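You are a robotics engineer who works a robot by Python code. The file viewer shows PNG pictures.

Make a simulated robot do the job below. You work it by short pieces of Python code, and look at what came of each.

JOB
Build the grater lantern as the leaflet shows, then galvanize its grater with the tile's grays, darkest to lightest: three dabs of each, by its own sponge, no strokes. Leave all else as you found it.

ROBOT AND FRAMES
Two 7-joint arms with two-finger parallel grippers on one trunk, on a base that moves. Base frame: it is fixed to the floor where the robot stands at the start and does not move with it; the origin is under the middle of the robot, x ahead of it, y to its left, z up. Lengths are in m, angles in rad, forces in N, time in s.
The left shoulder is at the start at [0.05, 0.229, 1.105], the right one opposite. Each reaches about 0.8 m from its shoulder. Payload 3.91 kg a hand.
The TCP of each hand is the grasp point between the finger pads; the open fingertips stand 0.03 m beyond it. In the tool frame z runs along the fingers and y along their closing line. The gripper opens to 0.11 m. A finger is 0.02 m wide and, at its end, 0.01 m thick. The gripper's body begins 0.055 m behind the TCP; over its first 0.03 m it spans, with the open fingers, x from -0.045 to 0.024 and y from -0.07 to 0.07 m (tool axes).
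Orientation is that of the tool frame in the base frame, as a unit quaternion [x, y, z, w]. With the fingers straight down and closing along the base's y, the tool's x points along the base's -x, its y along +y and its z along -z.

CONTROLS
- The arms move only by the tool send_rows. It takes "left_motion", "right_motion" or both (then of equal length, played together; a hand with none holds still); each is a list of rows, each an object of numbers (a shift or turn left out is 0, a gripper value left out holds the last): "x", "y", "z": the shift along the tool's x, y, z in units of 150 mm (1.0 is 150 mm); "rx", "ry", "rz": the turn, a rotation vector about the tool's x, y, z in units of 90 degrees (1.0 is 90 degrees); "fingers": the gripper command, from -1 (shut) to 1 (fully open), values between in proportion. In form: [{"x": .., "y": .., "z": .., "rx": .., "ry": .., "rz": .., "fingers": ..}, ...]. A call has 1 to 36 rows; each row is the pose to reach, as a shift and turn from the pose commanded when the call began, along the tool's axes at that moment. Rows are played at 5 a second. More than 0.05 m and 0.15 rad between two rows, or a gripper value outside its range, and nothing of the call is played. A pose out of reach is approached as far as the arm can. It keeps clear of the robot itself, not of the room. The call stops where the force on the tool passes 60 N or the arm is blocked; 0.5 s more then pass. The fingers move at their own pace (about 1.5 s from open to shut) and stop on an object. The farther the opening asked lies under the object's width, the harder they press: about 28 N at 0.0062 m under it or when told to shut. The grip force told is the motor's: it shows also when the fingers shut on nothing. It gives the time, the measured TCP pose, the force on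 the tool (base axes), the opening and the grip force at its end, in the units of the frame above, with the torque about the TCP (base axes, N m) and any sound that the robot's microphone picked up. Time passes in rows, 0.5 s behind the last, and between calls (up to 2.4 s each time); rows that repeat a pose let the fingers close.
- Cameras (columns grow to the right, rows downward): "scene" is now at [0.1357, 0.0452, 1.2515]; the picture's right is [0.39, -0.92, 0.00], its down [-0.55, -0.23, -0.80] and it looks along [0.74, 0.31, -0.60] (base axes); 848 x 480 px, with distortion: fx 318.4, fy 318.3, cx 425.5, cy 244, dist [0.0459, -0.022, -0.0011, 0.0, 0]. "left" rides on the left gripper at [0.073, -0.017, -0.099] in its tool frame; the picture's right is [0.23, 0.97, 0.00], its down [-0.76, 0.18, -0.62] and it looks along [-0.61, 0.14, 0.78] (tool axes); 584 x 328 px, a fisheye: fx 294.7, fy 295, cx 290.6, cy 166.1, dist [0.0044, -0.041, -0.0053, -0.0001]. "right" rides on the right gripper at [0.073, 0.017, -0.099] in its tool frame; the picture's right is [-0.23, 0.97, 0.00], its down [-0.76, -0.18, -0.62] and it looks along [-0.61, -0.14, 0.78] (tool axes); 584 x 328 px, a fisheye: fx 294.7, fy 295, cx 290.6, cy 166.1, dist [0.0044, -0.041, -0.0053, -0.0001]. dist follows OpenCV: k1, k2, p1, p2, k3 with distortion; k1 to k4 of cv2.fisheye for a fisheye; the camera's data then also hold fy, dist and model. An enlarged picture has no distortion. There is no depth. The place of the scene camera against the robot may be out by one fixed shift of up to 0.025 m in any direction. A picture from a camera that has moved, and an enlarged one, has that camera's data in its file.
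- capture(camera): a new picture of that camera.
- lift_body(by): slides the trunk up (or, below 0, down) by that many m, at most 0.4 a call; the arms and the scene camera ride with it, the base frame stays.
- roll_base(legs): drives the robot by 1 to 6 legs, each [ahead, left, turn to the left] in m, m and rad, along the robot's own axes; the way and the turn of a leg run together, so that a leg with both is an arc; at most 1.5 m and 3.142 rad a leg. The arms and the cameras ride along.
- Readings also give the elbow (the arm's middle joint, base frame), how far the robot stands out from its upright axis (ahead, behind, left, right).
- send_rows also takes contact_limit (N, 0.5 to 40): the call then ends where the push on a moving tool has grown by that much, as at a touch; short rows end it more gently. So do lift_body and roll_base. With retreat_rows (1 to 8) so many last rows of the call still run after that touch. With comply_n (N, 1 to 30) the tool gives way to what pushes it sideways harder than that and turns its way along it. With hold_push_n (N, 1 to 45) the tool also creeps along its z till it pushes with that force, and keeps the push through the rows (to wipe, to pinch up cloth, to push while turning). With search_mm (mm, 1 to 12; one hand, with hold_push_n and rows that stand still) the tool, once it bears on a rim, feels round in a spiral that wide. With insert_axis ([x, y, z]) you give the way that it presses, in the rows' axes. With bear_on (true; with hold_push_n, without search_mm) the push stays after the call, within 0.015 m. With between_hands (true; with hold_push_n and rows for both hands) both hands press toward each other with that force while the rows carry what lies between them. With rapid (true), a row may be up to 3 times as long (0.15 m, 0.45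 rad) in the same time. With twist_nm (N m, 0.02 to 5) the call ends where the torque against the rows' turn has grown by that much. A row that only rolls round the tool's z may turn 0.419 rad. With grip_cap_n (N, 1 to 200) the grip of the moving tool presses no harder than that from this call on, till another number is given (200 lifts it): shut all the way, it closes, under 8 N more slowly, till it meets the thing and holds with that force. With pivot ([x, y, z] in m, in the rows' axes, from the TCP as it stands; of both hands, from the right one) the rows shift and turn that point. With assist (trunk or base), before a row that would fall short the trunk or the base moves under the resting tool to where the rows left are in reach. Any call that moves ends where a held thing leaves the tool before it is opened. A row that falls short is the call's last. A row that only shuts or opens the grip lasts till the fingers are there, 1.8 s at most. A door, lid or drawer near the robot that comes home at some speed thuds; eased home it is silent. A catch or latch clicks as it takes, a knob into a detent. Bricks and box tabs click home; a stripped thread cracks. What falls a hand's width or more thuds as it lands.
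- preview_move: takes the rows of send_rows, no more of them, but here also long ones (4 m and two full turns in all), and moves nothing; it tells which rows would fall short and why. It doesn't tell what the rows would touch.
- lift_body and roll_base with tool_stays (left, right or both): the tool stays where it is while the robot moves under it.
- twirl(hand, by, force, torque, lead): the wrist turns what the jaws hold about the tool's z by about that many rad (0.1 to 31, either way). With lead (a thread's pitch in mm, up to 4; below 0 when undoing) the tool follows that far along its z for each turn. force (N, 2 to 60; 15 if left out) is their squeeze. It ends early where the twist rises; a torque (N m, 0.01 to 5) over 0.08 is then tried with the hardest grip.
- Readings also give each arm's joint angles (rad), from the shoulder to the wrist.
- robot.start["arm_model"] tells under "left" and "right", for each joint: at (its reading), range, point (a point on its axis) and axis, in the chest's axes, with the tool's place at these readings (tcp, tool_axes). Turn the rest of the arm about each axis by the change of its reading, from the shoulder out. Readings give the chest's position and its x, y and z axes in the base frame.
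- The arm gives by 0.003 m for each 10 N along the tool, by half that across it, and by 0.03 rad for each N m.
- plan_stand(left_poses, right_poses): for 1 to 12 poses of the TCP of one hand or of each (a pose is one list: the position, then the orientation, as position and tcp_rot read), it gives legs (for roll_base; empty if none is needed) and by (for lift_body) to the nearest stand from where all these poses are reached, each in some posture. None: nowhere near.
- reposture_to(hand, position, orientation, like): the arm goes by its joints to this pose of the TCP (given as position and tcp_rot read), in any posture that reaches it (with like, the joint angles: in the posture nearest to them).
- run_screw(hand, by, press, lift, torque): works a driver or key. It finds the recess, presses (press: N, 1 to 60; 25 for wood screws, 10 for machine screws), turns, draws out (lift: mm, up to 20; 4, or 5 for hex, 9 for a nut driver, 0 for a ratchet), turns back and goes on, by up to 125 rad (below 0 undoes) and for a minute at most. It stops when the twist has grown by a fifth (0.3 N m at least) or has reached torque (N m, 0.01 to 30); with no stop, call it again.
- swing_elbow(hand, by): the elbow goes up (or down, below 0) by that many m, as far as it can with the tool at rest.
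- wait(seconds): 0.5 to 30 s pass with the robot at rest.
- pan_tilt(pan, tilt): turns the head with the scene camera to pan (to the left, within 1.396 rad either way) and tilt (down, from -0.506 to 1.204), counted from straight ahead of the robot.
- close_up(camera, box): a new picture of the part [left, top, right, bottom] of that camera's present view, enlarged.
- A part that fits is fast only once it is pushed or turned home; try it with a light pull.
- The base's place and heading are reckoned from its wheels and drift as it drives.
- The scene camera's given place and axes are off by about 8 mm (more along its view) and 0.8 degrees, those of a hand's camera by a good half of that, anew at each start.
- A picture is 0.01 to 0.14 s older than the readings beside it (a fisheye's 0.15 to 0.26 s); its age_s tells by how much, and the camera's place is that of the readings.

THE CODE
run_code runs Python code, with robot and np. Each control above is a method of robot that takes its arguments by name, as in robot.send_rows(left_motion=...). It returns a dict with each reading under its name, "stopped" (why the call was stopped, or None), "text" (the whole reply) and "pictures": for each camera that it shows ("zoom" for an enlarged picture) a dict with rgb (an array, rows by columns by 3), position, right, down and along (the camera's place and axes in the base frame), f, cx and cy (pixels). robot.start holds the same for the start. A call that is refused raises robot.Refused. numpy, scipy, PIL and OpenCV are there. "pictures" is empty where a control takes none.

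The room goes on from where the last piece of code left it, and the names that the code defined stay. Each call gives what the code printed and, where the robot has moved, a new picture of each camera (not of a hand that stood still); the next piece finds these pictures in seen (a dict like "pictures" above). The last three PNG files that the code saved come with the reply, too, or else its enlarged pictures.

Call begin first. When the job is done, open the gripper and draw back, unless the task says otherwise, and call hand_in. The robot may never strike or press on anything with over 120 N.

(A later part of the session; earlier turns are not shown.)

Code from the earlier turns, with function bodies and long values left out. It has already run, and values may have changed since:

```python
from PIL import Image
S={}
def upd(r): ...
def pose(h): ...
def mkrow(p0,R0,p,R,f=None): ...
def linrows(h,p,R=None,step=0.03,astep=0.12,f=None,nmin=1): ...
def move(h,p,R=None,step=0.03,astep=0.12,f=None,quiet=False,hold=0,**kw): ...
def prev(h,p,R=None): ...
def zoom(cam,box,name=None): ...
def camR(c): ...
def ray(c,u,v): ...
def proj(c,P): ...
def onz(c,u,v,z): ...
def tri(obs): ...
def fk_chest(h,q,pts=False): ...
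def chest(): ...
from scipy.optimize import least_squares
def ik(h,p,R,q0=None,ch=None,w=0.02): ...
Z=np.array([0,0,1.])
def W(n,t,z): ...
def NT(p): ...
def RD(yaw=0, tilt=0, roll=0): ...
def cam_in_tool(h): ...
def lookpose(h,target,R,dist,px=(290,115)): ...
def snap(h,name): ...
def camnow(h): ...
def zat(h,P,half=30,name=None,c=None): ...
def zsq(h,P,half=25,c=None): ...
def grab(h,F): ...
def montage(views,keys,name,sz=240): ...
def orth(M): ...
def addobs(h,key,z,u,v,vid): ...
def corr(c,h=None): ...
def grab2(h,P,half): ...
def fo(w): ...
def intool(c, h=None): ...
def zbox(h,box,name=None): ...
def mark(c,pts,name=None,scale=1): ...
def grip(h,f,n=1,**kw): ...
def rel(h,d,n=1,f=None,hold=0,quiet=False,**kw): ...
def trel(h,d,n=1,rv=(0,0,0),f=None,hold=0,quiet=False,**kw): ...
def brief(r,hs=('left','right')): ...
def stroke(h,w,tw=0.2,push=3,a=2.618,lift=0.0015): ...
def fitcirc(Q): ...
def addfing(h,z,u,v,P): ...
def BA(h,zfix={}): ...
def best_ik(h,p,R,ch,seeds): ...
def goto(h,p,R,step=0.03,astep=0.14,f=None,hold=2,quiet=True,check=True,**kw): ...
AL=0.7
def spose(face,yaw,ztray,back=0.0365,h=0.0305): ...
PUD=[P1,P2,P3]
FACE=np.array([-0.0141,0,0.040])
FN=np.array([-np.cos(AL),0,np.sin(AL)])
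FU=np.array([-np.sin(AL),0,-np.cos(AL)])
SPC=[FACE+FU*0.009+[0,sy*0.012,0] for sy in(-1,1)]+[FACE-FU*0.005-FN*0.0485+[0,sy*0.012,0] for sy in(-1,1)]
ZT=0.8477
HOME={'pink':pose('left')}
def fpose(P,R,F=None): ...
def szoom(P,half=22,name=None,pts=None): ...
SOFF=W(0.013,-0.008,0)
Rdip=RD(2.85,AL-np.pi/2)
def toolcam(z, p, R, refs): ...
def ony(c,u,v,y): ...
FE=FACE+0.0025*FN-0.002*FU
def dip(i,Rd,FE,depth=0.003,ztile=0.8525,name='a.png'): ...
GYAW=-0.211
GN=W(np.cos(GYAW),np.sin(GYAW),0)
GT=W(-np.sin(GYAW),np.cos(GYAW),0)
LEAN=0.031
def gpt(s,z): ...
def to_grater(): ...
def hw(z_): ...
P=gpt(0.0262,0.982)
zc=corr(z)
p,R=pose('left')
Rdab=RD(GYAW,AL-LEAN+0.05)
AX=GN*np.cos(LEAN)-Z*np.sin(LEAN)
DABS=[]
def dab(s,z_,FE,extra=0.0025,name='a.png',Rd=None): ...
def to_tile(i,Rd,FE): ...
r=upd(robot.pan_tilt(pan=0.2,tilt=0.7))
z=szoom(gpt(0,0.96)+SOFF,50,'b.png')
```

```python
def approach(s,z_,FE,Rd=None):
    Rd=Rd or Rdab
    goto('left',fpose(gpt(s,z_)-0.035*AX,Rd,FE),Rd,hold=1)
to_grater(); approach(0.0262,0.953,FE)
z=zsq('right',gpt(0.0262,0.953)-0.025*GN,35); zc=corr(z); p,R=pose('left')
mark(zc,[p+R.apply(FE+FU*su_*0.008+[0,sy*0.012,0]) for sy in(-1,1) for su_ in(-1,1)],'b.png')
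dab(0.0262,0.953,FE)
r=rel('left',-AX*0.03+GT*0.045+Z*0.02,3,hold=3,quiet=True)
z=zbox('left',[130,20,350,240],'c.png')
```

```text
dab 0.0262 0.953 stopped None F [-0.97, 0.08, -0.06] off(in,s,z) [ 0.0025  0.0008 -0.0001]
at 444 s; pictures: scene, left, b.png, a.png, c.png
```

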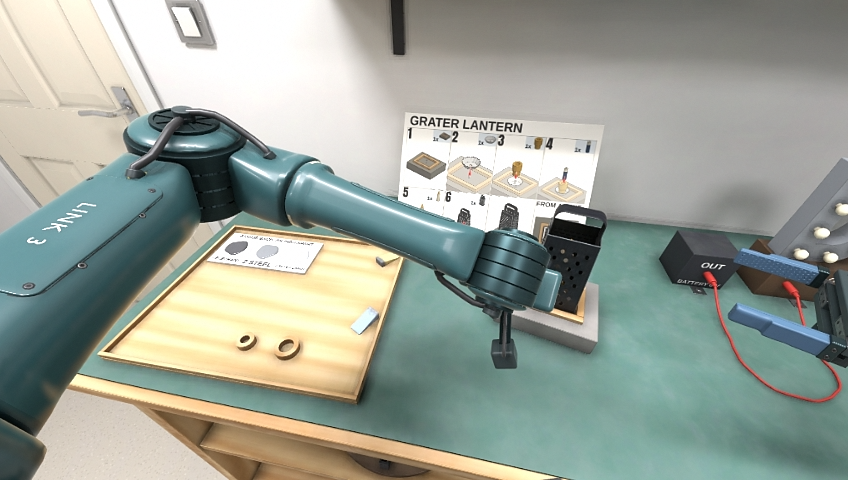

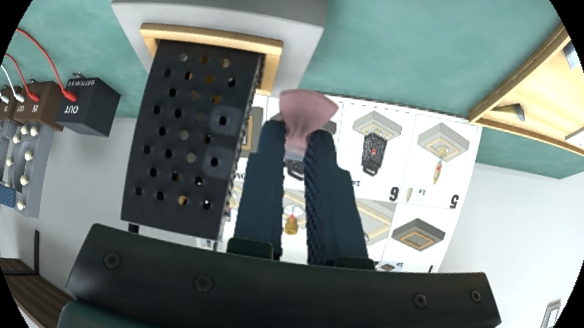

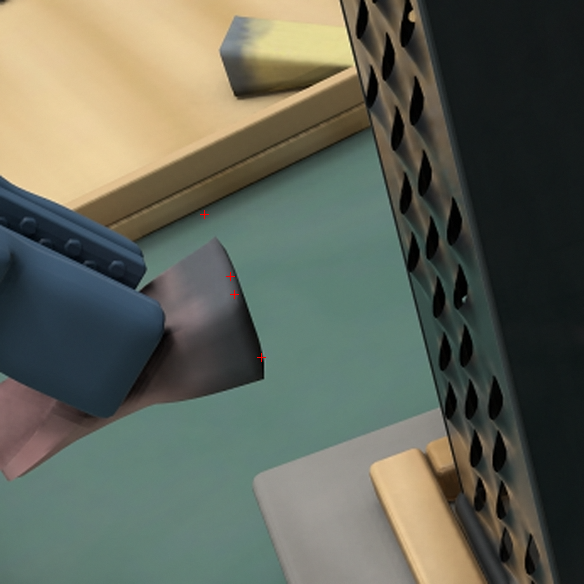

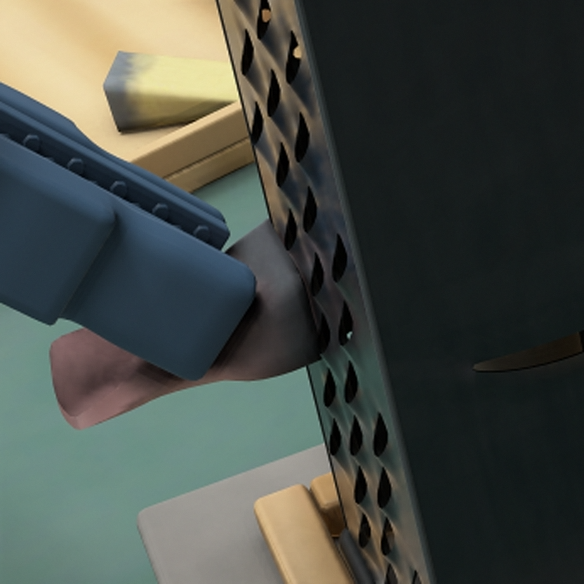

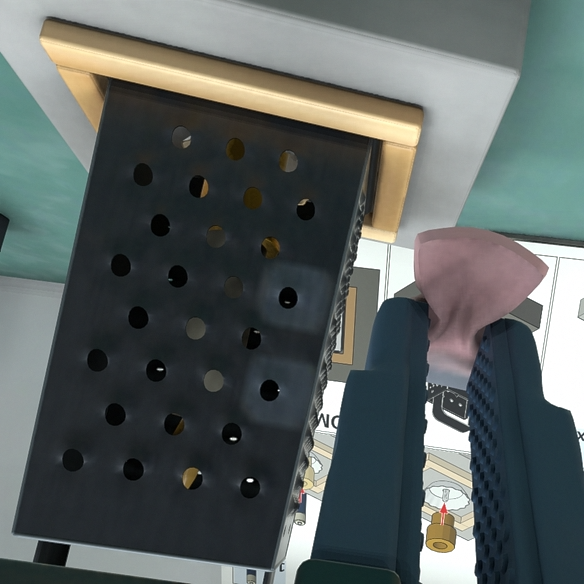

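```python
to_tile(0,Rdip,FE)
dip(0,Rdip,FE,depth=0.004,ztile=0.856,name='b.png')
to_grater(); approach(0.0262,0.923,FE)
dab(0.0262,0.923,FE,extra=0.003)
r=rel('left',-AX*0.03+GT*0.045+Z*0.05,3,hold=3,quiet=True)
z=zbox('left',[130,20,350,240],'c.png')
```

```text
t 455.7 stopped: None
  left NT [0.7546 0.1333 0.8904] [0.904, -0.07, 0.422, 0.03] F [-0.5, -0.6, 1.7] T [-0.02, -0.03, -0.02] open 0.0122 grip 0.8
mean [0.31, -0.03, 1.43]
face z 0.8514023895484082
dab 0.0262 0.923 stopped None F [-0.75, 0.08, 0.17] off(in,s,z) [ 0.0031 -0.0005  0.0002]
at 473 s; pictures: scene, b.png, a.png, c.png
```

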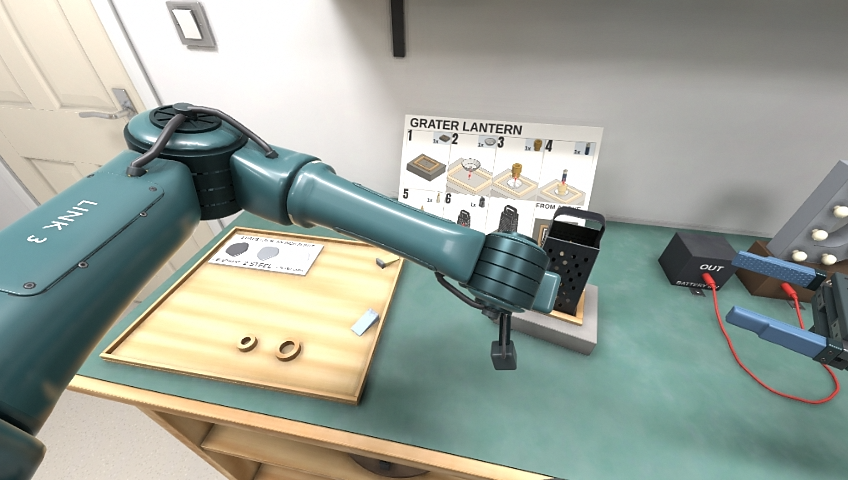

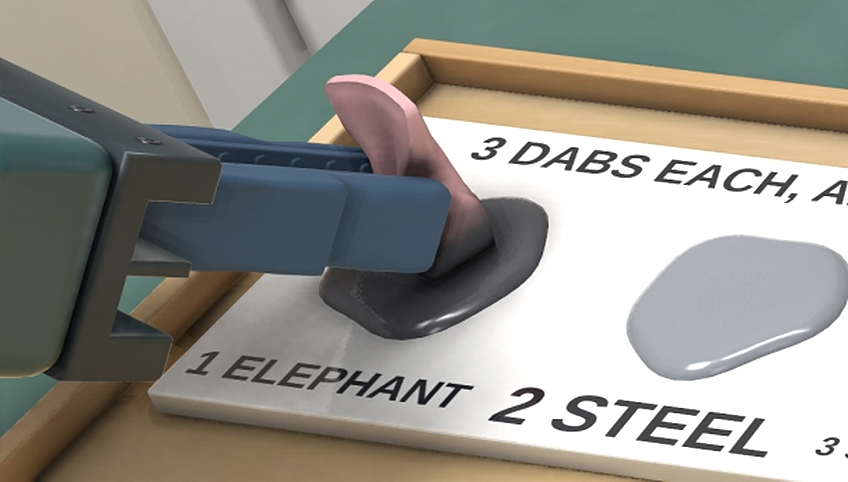

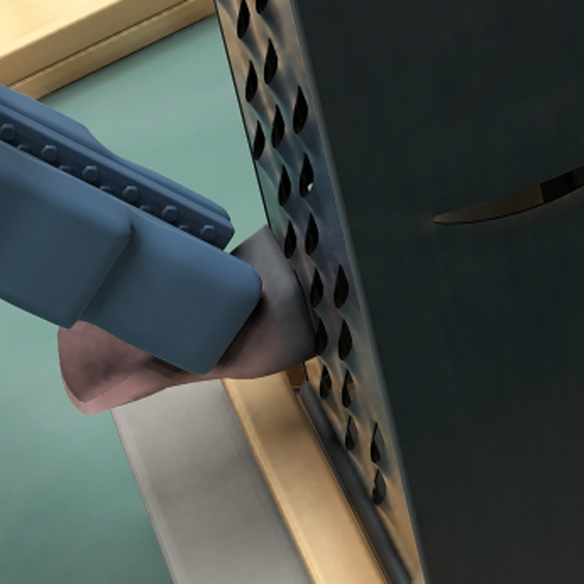

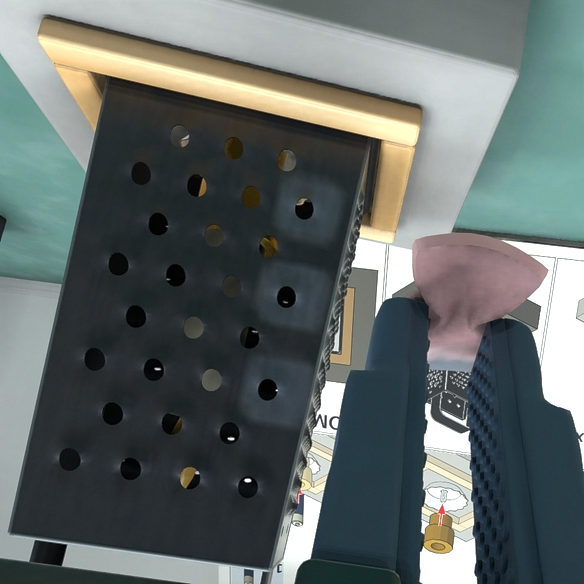

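```python
goto('left',W(0.62,-0.42,1.02),RD(GYAW,0.4),hold=0)
goto('left',W(0.65,-0.2,1.02),RD(1.2,0),hold=0)
goto('left',W(0.66,0.0,0.98),RD(2.6,0),hold=0)
z=szoom(gpt(0,0.96)+SOFF,45,'c.png')
p,R=HOME['pink']
goto('left',p+[0,0,0.04],R,hold=1)
r=move('left',p+[0,0,0.004],R,step=0.008,hold=2,contact_limit=3)
z=szoom(p+SOFF-[0,0,0.02],26,'a.png')
r=trel('left',[0,0,0],5,f=fo(0.04),hold=2)
r=rel('left',[0,0,0.05],4,hold=1)
z=szoom(p+SOFF-[0,0,0.02],26,'b.png')
```

```text
t 483.0 stopped: None
  left NT [0.6388 0.0236 0.8818] [0.937, -0.077, -0.339, -0.033] F [0.5, -0.8, 1.5] T [-0.01, 0.0, -0.02] open 0.0122 grip 0.6
t 485.0 stopped: None
  left NT [0.6388 0.0235 0.8818] [0.937, -0.077, -0.339, -0.033] F [0.6, -0.2, 0.2] T [0.02, 0.0, -0.01] open 0.0404 grip 0.1
t 486.2 stopped: None
  left NT [0.6379 0.022  0.9298] [0.937, -0.076, -0.338, -0.032] F [0.1, -0.6, 0.6] T [-0.01, 0.04, -0.02] open 0.0404 grip 0.1
at 486 s; pictures: scene, left, c.png, a.png, b.png
```

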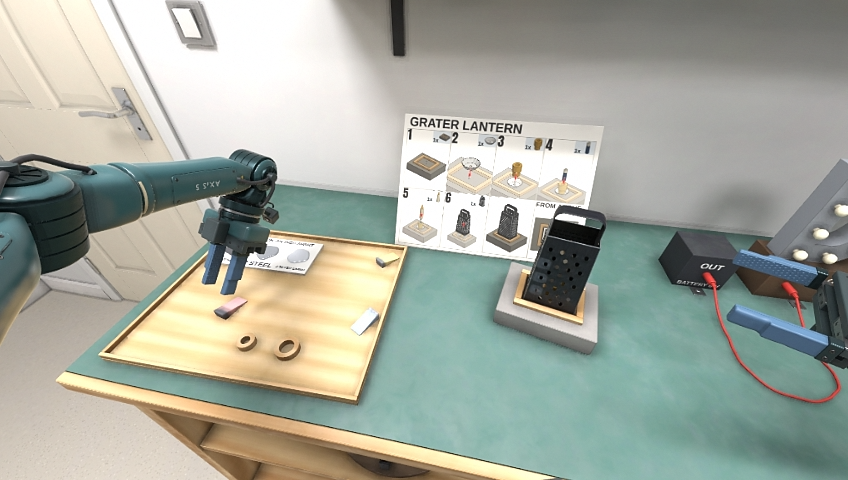

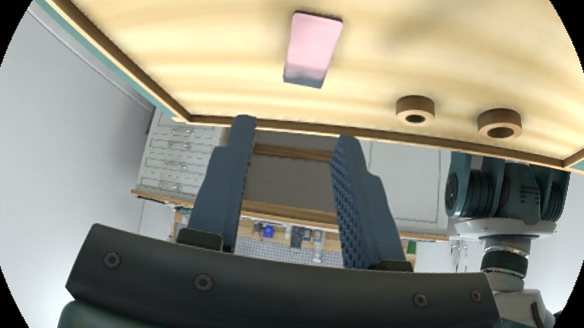

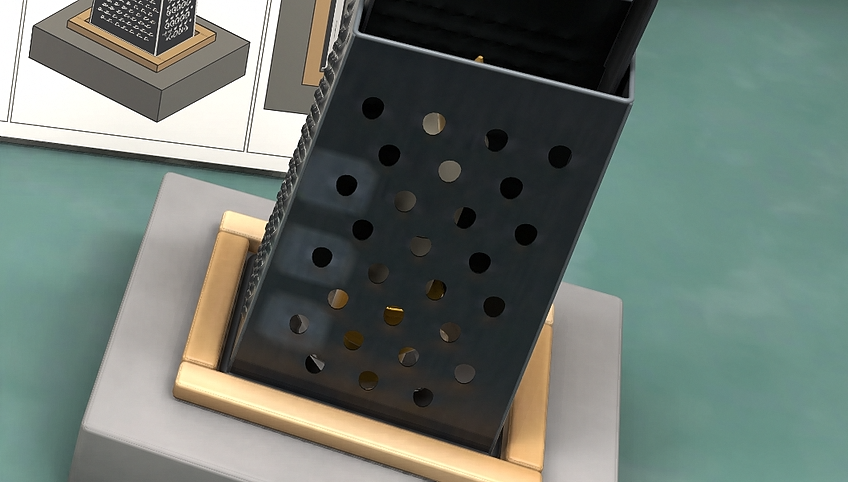

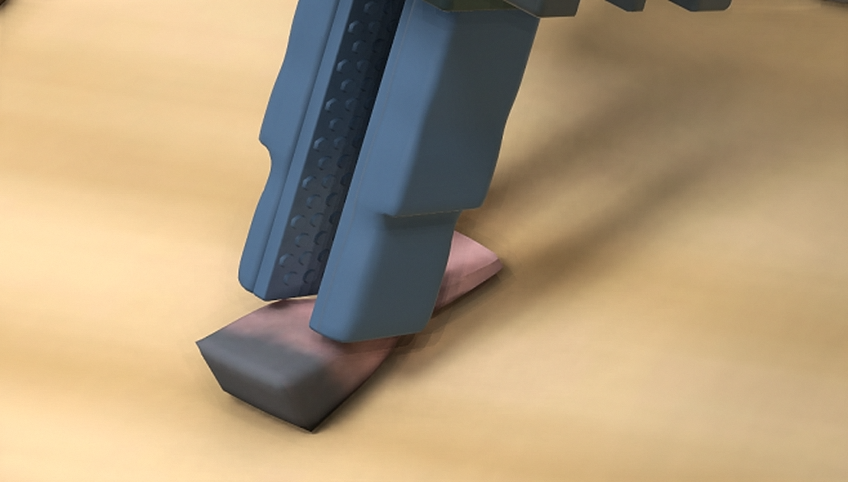

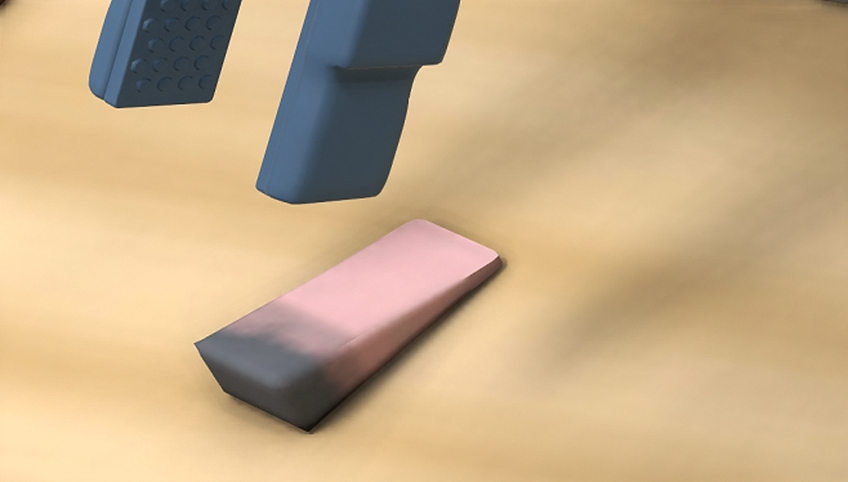

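```python
Y0=W(0.80,-0.21,0.857)
goto('left',W(0.66,-0.03,0.99),RD(2.0,0),hold=0,f=fo(0.06))
yv=[]
for yaw,tilt in((1.2,0.1),(-0.1,0.1)):
    R=RD(yaw,tilt); p=lookpose('left',Y0,R,0.22,(290,120))
    r=goto('left',p,R,hold=3); print(NT(p),S['left_joint angles'])
    yv.append(zsq('left',Y0,62))
Image.fromarray(np.hstack([z['rgb'] for z in yv])).save('a.png')
sc=camnow('scene')
print([NT(onz(sc,u,v,0.845)-SOFF) for u,v in[(395,244),(530,256)]])
```

```text
[ 0.7918 -0.2517  0.9456] [1.496, 0.368, -1.688, 0.963, -1.642, 1.442, -1.328]
[ 0.7576 -0.2132  0.9456] [1.508, 0.641, -1.7, 1.311, -1.635, 1.312, -2.55]
[array([ 0.881 , -0.2188,  0.845 ]), array([ 0.9014, -0.5389,  0.845 ])]
at 493 s; pictures: scene, left, a.png
```

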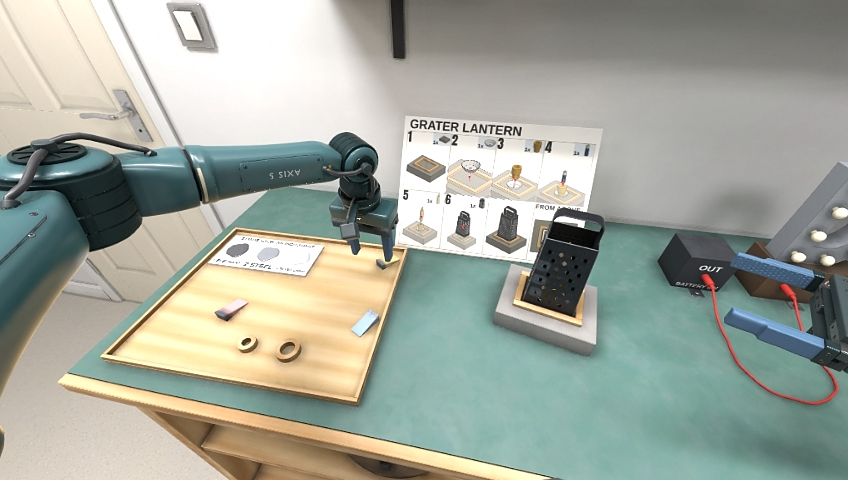

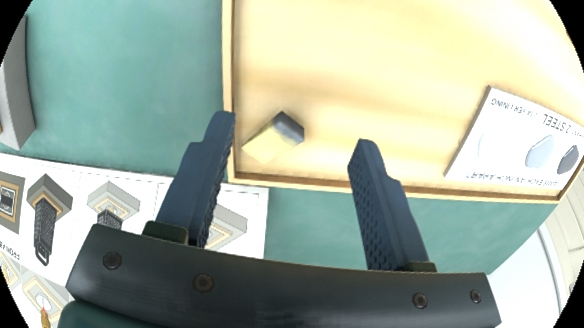

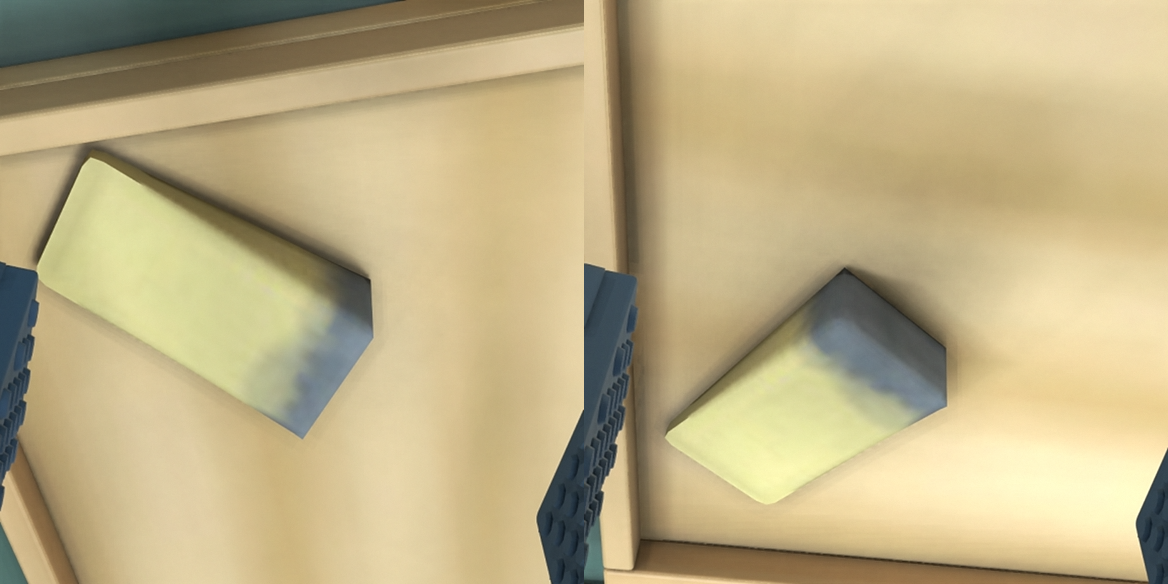

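```python
def sponge_fit(views_,obs):
    # obs: list of (view index, corner name, u, v); fit n,t of face centre, yaw, z of tray
    M=dict(b1=(0,1,0),b2=(0,-1,0),t1=(0,1,0.0172),t2=(0,-1,0.0172),e1=(-0.0485,1,0.004),e2=(-0.0485,-1,0.004))
    def pts(x,k_):
        a=np.array([np.cos(x[2]),np.sin(x[2]),0]); l=np.array([-a[1],a[0],0]); m=M[k_]
        return W(*(np.array([x[0],x[1],x[3]])+a*m[0]+l*m[1]*0.012+[0,0,m[2]]))
    def res(x):
        out=[]
        for i,k_,u,v in obs:
            o,d=ray(views_[i],u,v); out.append(np.cross(pts(x,k_)-o,d))
        return np.r_[np.concatenate(out),(x[3]-0.8477)*0.5]
    P0=NT(onz(views_[obs[0][0]],*obs[0][2:],0.85))
    s=min((least_squares(res,[P0[0],P0[1],y0,0.848],x_scale=[.01,.01,1,.01]) for y0 in(0,1.5,3,4.5)),key=lambda s:s.cost)
    print('fit',s.x,'rms',np.sqrt(2*s.cost/len(obs))); return W(s.x[0],s.x[1],0),(s.x[2]+1)%(2*np.pi)-1
k=[corr(z) for z in yv]
YEL=sponge_fit(k,[(0,'b1',371,278),(0,'t1',373,338),(0,'t2',303,438),(0,'e1',88,153),(0,'e2',35,277),(1,'b1',262,267),(1,'b2',363,347),(1,'t2',363,406),(1,'e1',78,437),(1,'e2',184,508)])
print('rim',NT(onz(k[1],55,570,0.858)),NT(onz(k[1],45,200,0.858)),NT(onz(k[1],500,580,0.858)))
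for yw in(YEL[1],1.57,0.8,0.3):
    for pos in((0.63,-0.10),(0.68,-0.10)):
        p,R=spose(W(*pos,0),yw,ZT); o=best_ik('left',p,R,chest(),[S['left_joint angles']]); print(round(yw,2),pos,o[0],round(-o[1],2),o[2].round(2))
a=W(np.cos(YEL[1]),np.sin(YEL[1]),0); pv=YEL[0]-a*0.02+[0,0,ZT+0.031]
for yw,tl_ in((YEL[1],0),(YEL[1],-0.3)):
    R=RD(yw,tl_); print(NT(pv),ik('left',pv,R)[:2],'cam',NT(pv+R.apply([0.095,-0.02,-0.115])))
```

```text
fit [ 0.7955 -0.2102  2.5111  0.8464] rms 0.0006221340095801077
rim [ 0.854  -0.2516  0.858 ] [ 0.7746 -0.2529  0.858 ] [ 0.8438 -0.1681  0.858 ]
2.51 (0.63, -0.1) False 0.24 [ 1.45  0.48 -2.04  1.01 -1.45  1.77 -0.12]
2.51 (0.68, -0.1) False 0.17 [ 1.35  0.26 -1.92  0.5  -1.58  1.84 -0.39]
1.57 (0.63, -0.1) False 0.35 [ 1.53  0.63 -2.11  1.68 -1.98  1.65 -0.4 ]
1.57 (0.68, -0.1) False 0.38 [ 1.5   0.55 -2.07  1.45 -1.97  1.62 -0.55]
0.8 (0.63, -0.1) False 0.22 [ 1.3   0.99 -1.92  2.11 -2.64  1.54 -0.97]
0.8 (0.68, -0.1) False 0.3 [ 1.35  0.91 -1.91  1.93 -2.56  1.46 -1.04]
0.3 (0.63, -0.1) False 0.0 [ 0.99  1.29 -1.64  2.21 -2.86  1.13 -1.49]
0.3 (0.68, -0.1) False 0.09 [ 0.88  1.18 -1.42  2.05 -2.78  1.11 -1.63]
[ 0.8116 -0.222   0.8787] (array([ 1.3487,  0.2955, -1.6086,  0.6367, -1.6162,  1.339 , -0.2797]), np.float64(6.231914579099153e-06)) cam [ 0.9001 -0.2618  0.9937]
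[ 0.8116 -0.222   0.8787] (array([ 1.2716,  0.5472, -1.5063,  1.0312, -1.6985,  1.0644, -0.1526]), np.float64(7.177346899147084e-07)) cam [ 0.8693 -0.2393  1.0166]
at 493 s; pictures: none, as the robot has not moved
```

```python
TV=-0.35
def vpose(face,yaw,s=0.016):
    a=W(np.cos(yaw),np.sin(yaw),0); R=RD(yaw,TV)
    tip=np.array([face[0],face[1],0])-a*s+[0,0,ZT+0.0047]; return tip-R.apply([0,0,0.03]),R
p,R=vpose(*YEL)
goto('left',W(0.76,-0.19,0.97),RD(1.2,0),hold=0,f=fo(0.035))
goto('left',p+[0,0,0.06],R,hold=1)
r=goto('left',p+[0,0,0.022],R,step=0.012,hold=3,quiet=False,contact_limit=3)
def spts(face,yaw):
    a=W(np.cos(yaw),np.sin(yaw),0); l=np.cross(Z,a); f0=np.array([face[0],face[1],ZT])
    return [f0+l*sy*0.012+Z*0.0172 for sy in(-1,1)]+[f0-a*0.0485+l*sy*0.012+Z*0.004 for sy in(-1,1)]
z=zbox('left',[220,40,380,200]); zt=intool(z)
mark(zt,[R.inv().apply(q-p-[0,0,0.022]) for q in spts(*YEL)],'a.png',1.3)
z=szoom(p+SOFF+[0,0,0.05],70,'b.png')
```

```text
t 500.6 stopped: None
  left NT [ 0.7997 -0.2133  0.9027] [0.954, -0.245, 0.168, 0.043] F [0.2, 0.3, 0.3] T [0.03, -0.03, 0.0] open 0.0352 grip 0.0
at 501 s; pictures: scene, left, a.png, b.png
```

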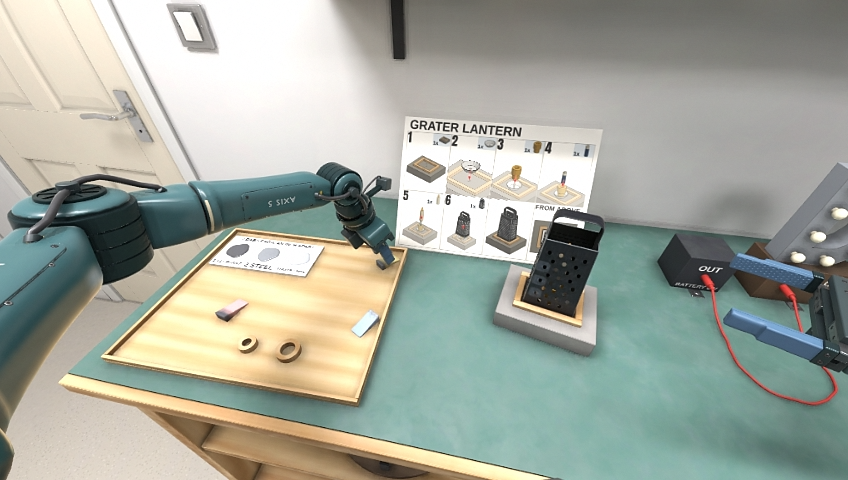

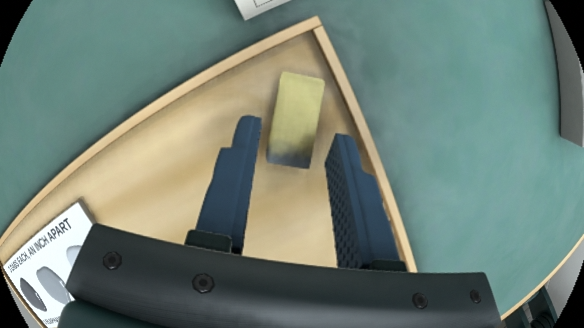

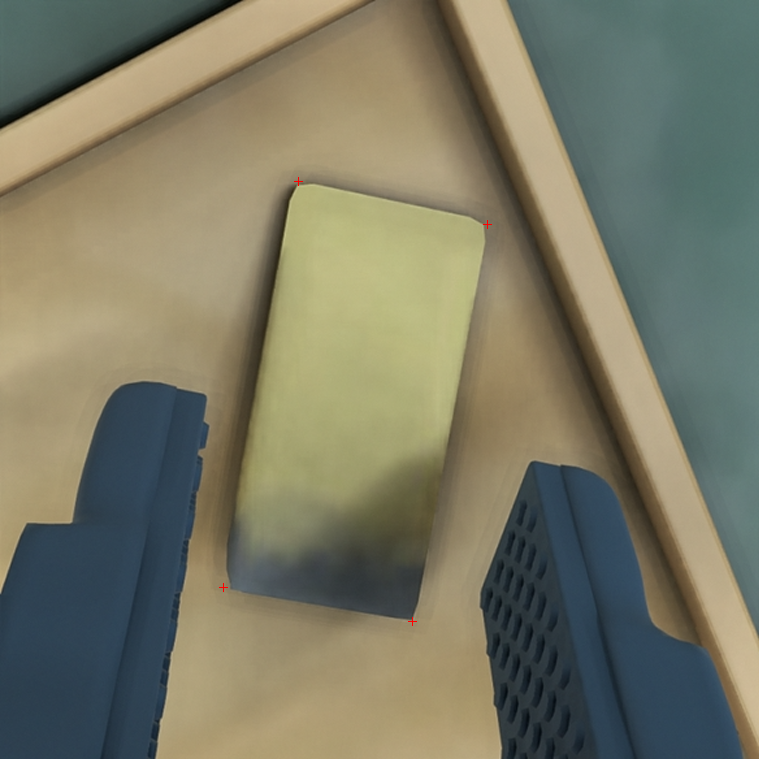

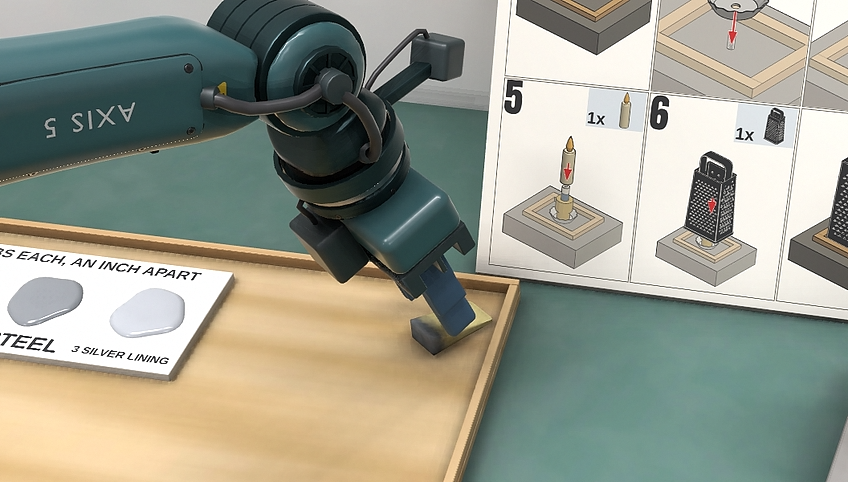

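```python
r=move('left',p,R,step=0.004,hold=2,contact_limit=2.5)
r=trel('left',[0,0,0],4,f=fo(0.015),hold=2)
HOME['yel']=pose('left')
r=rel('left',[0,0,0.04],4,hold=1,quiet=True)
z=zbox('left',[220,40,380,200],'a.png')
YMID=(W(0.65,-0.10,0),2.2)
p2,R2=vpose(*YMID)
goto('left',p2+[0,0,0.04],R2,hold=1)
r=move('left',p2+[0,0,0.003],R2,step=0.007,hold=2,contact_limit=3)
r=trel('left',[0,0,0],5,f=fo(0.042),hold=2)
r=rel('left',[0,0,0.05],4,hold=3)
z=zbox('left',[220,10,380,170]); y1=corr(z); mark(y1,spts(*YMID),'b.png',1.3);
```

```text
t 502.6 stopped: None
  left NT [ 0.801  -0.2139  0.8812] [0.955, -0.24, 0.168, 0.041] F [0.2, 0.5, 0.7] T [0.0, -0.01, 0.01] open 0.0352 grip 0.0
t 504.4 stopped: None
  left NT [ 0.8008 -0.2138  0.8816] [0.955, -0.24, 0.168, 0.041] F [-0.1, 1.2, 0.1] T [-0.01, -0.01, 0.01] open 0.0139 grip 2.2
t 510.4 stopped: None
  left NT [ 0.6533 -0.1032  0.8826] [0.907, -0.386, 0.156, 0.068] F [-0.8, 0.4, -0.9] T [-0.02, -0.01, 0.01] open 0.0138 grip 2.2
t 512.4 stopped: None
  left NT [ 0.6533 -0.1032  0.8826] [0.907, -0.386, 0.156, 0.068] F [0.1, 0.0, 0.1] T [-0.01, 0.0, 0.0] open 0.0418 grip 0.1
t 513.9 stopped: None
  left NT [ 0.6539 -0.1039  0.9343] [0.907, -0.386, 0.156, 0.068] F [-0.4, -0.2, 0.2] T [-0.01, 0.01, 0.03] open 0.0418 grip 0.1
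at 514 s; pictures: scene, left, a.png, b.png
```

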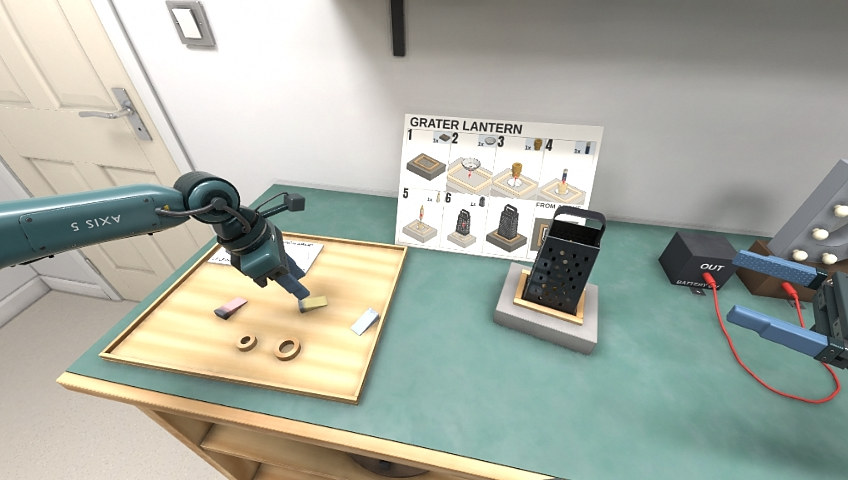

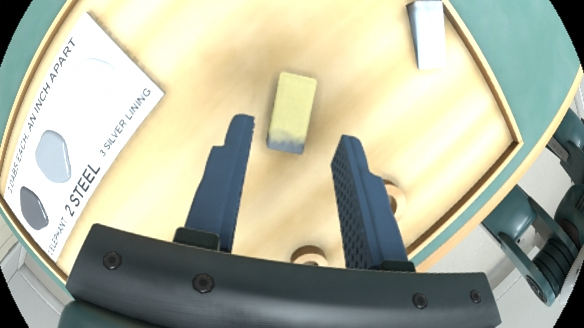

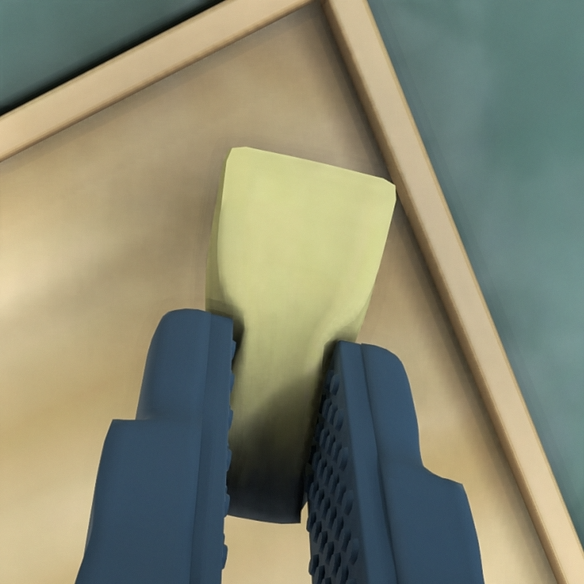

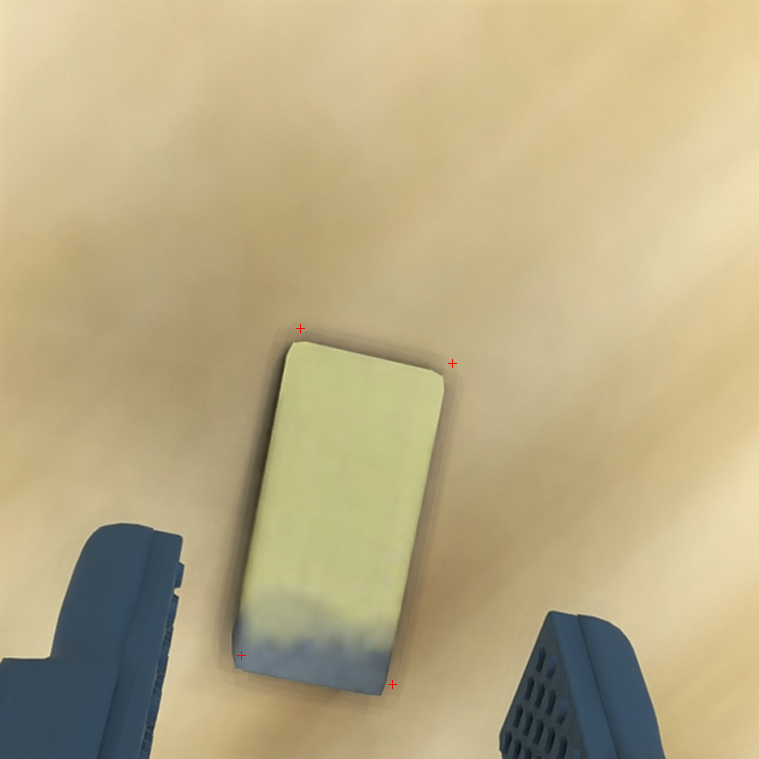

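```python
YM=sponge_fit([y1],[(0,k_,u/1.3,v/1.3) for k_,u,v in[('t1',382,695),('t2',236,670),('e1',445,373),('e2',291,340)]])
def slant_down(SP,w=0.038):
    p,R=spose(*SP,ZT,back=0.036)
    goto('left',p+[0,0,0.05],R,hold=1,f=fo(w))
    goto('left',p+[0,0,0.010],R,step=0.01,hold=2)
    r=move('left',p+[0,0,-0.006],R,step=0.002,contact_limit=2.5)
    r=rel('left',[0,0,0.0006],hold=2)
    z=zbox('left',[220,40,370,190]); zt=intool(z); mark(zt,SPC,'a.png',1.0)
slant_down(YM); print(S['left_joint angles'])
z=szoom(pose('left')[0]+SOFF-[0,0,0.02],26,'b.png')
```

```text
fit [ 0.6493 -0.098   2.2055  0.848 ] rms 0.0004126083666811803
t 519.6 stopped: stopped in row 9 (left hand): the force on the tool changed by as much as was asked; the commanded pose now lies on the row's line, as far along as the tool got
  left NT [ 0.6707 -0.127   0.8766] [0.866, -0.365, -0.316, -0.133] F [0.6, 0.7, 1.8] T [0.05, -0.02, -0.01] open 0.0375 grip 0.0
t 520.3 stopped: None
  left NT [ 0.6712 -0.1276  0.8787] [0.866, -0.366, -0.314, -0.133] F [-0.1, 0.1, 0.7] T [0.04, 0.01, -0.04] open 0.0375 grip 0.1
[1.426, 0.496, -1.943, 1.124, -1.689, 1.791, -0.274]
at 520 s; pictures: scene, left, a.png, b.png
```

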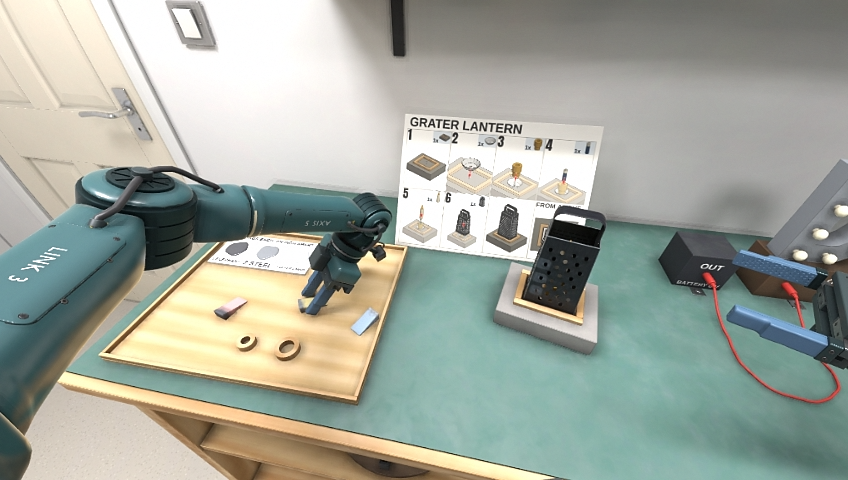

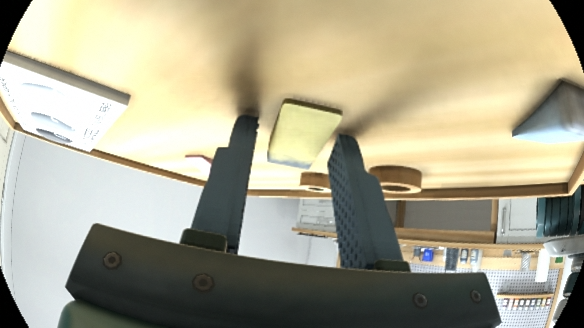

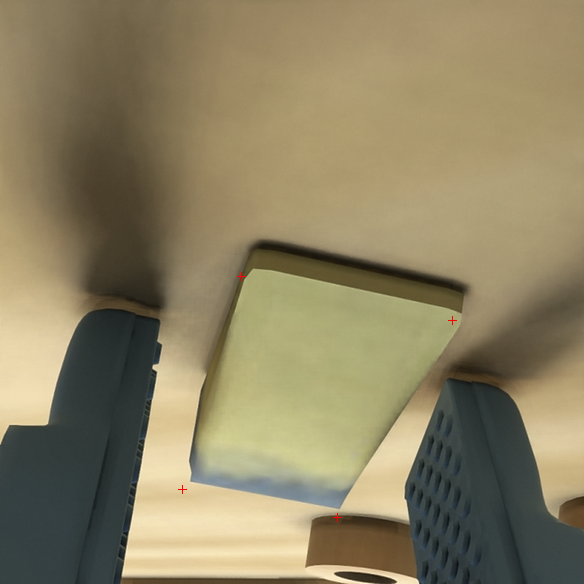

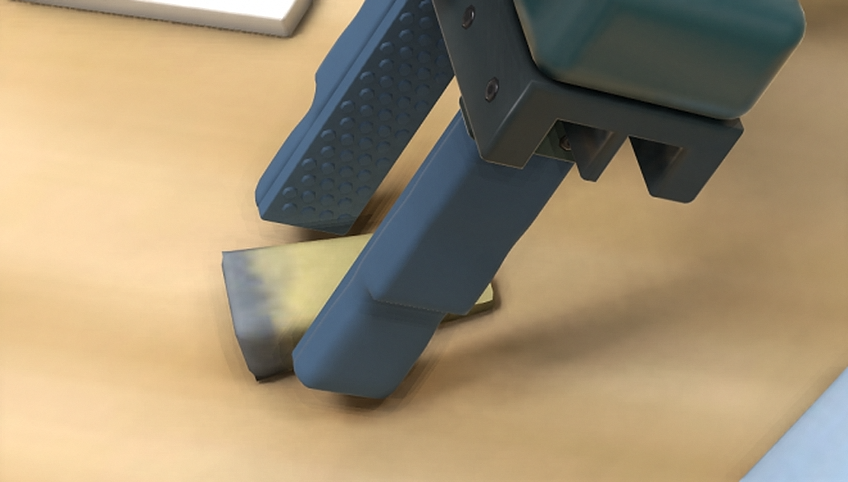

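```python
a=W(np.cos(YM[1]),np.sin(YM[1]),0)
r=rel('left',-a*0.001+[0,0,-0.0005],hold=2)
r=trel('left',[0,0,0],4,f=fo(0.0118),hold=2)
HOME['ymid']=pose('left')
r=rel('left',[0,0,0.05],4,hold=1,quiet=True)
goto('left',W(0.68,-0.04,0.98),RD(2.6,0),hold=0)
Rdip2=RD(2.75,AL-np.pi/2)
goto('left',fpose([PUD[1][0],PUD[1][1],0.853+0.055],Rdip2,FE),Rdip2,hold=0)
goto('left',fpose([PUD[1][0],PUD[1][1],0.853+0.025],Rdip2,FE),Rdip2,hold=3,quiet=False)
p,R=pose('left'); w=S['left_opening']/2
zs=szoom(p+R.apply(FACE)+SOFF,24,'a.png')
z=zbox('left',[220,40,370,190]); zt=intool(z); mark(zt,SPC,'b.png',1.0);
```

```text
t 521.0 stopped: None
  left NT [ 0.6714 -0.128   0.878 ] [0.866, -0.366, -0.314, -0.133] F [-0.5, 0.3, -0.1] T [-0.01, -0.03, 0.01] open 0.0375 grip 0.1
t 522.8 stopped: None
  left NT [ 0.6714 -0.1283  0.878 ] [0.865, -0.364, -0.317, -0.135] F [0.5, -0.5, 0.5] T [0.01, 0.03, -0.01] open 0.0125 grip 1.3
t 528.8 stopped: None
  left NT [0.7589 0.0574 0.9166] [0.899, -0.114, 0.42, 0.051] F [0.4, 0.2, -0.2] T [0.01, 0.01, -0.01] open 0.0124 grip 2.1
at 529 s; pictures: scene, left, a.png, b.png
```

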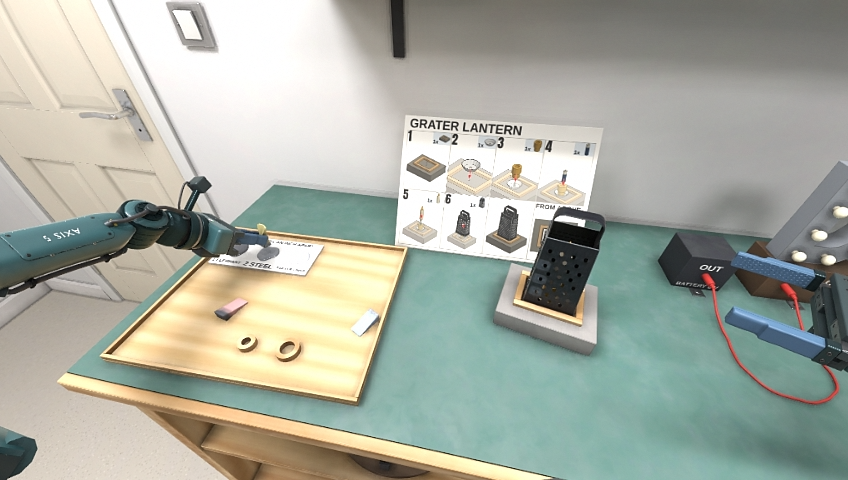

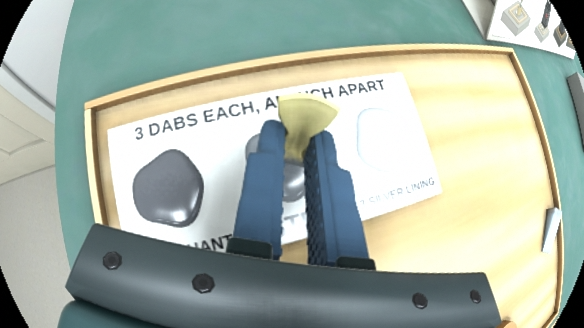

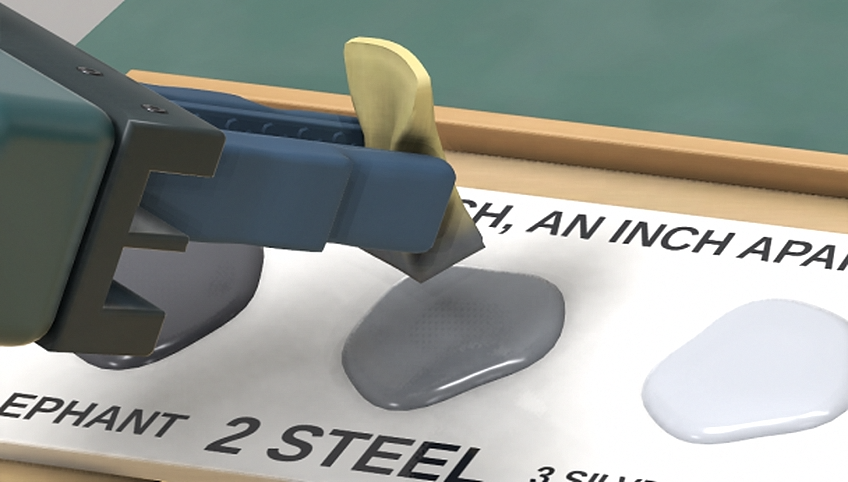

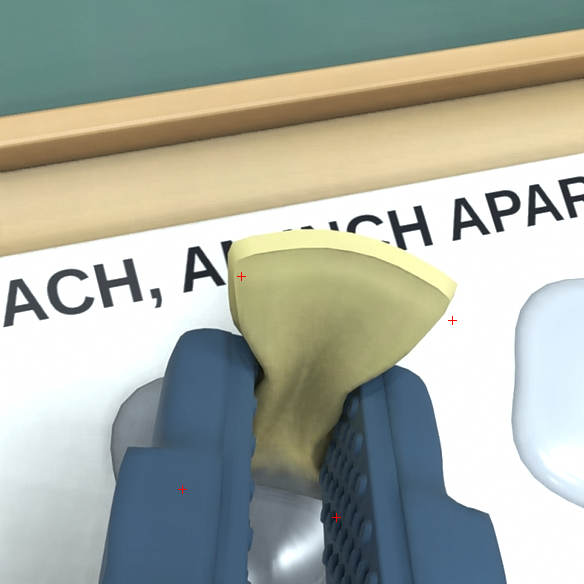

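```python
tc=toolcam(zs,p,R,[((458,164),(0.0094,w+0.009,0.0295)),((430,255),(-0.0094,w+0.009,0.0295))])
qs=[ony(tc,u,v,y) for u,v,y in[(422,283,0.012),(485,246,0.012),(359,248,-0.012)]]
for q in qs: print(q,'along',(q-FACE)@FN,'up',(q-FACE)@FU)
al=np.mean([(q-FACE)@FN for q in qs]); up=((qs[0]-FACE)@FU+(qs[1]-FACE)@FU)/2
FE2=FACE+al*FN+up*FU; print(al,up)
print(proj(tc,R.inv().apply(np.r_[PUD[1][:2],0.854]-p)))
dip(1,Rdip2,FE2,depth=0.004,ztile=0.856,name='a.png')
p,R=pose('left'); z=szoom(p+R.apply(FE)+SOFF-[0,0,0.01],24,'b.png')
```

```text
shift [-0.0108  0.0091 -0.0021] [0.0011 0.0003 0.0001]
[-0.0182  0.012   0.0329] along -0.0014597116610726186 up 0.008080584690796293
[-0.0084  0.012   0.0454] along -0.0008458751025870073 up -0.00780306230992644
[-0.0191 -0.012   0.0343] along 0.00015545679356380332 up 0.007590917394959964
-0.0007167099900319409 0.00013876119043492677
[[465.2202 330.2315]]
t 531.7 stopped: None
  left NT [0.7626 0.0573 0.8875] [0.9, -0.116, 0.417, 0.052] F [0.2, 0.4, 2.6] T [-0.03, -0.01, -0.01] open 0.0124 grip 1.8
mean [-0.23, 0.15, 2.15]
face z 0.8515908899675123
at 534 s; pictures: scene, left, a.png, b.png
```

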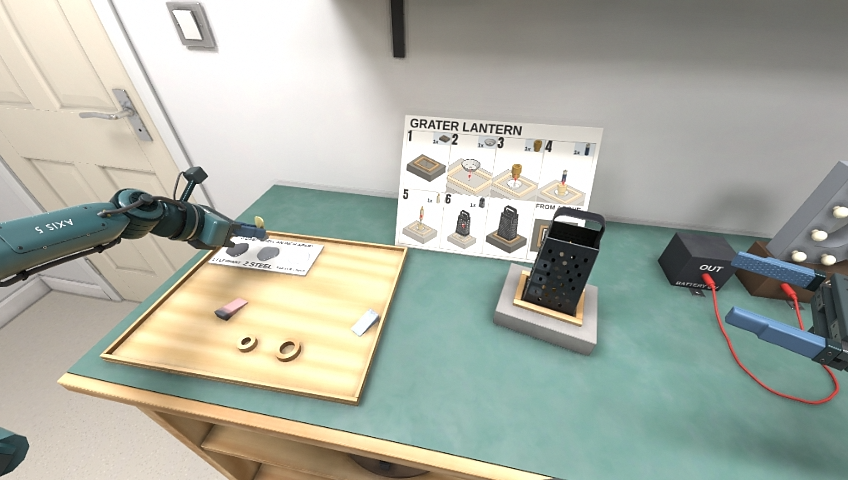

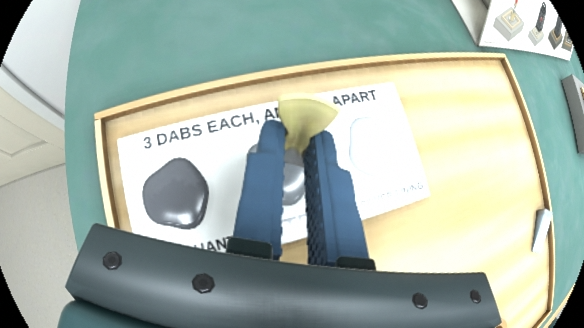

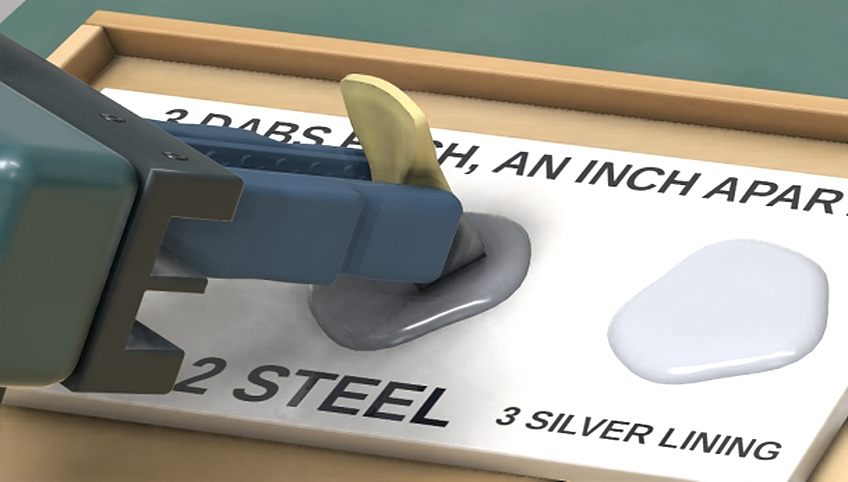

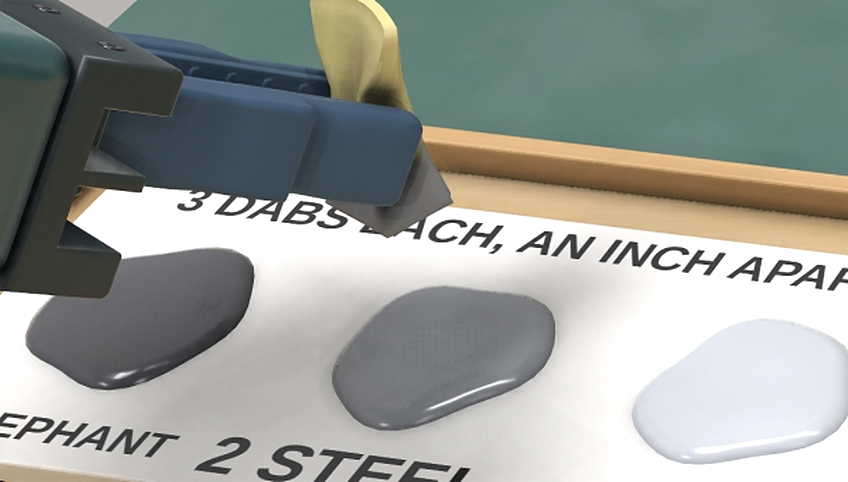

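```python
print(DABS)
to_grater(); approach(-0.0005,0.983,FE2)
z=zsq('right',gpt(0,0.983)-0.025*GN,35); zc=corr(z); p,R=pose('left')
mark(zc,[p+R.apply(FE2+FU*su_*0.008+[0,sy*0.012,0]) for sy in(-1,1) for su_ in(-1,1)],'b.png')
dab(-0.0005,0.983,FE2,extra=0.002)
def inspect(z_,s_,name='c.png'):
    r=rel('left',-AX*0.03+GT*(0.07-s_)+Z*(0.975-z_),4,hold=3,quiet=True)
    z=zbox('left',[130,20,350,240],name); return z
inspect(0.983,0);
```

```text
[(np.float64(0.027757363588743995), np.float64(0.9835865193793597)), (np.float64(0.027004623468746804), np.float64(0.9528747813553675)), (np.float64(0.02572084344993618), np.float64(0.9232057735720556))]
dab -0.0005 0.983 stopped None F [-2.02, 0.29, 0.35] off(in,s,z) [0.0006 0.0005 0.0004]
at 549 s; pictures: scene, left, b.png, a.png, c.png
```

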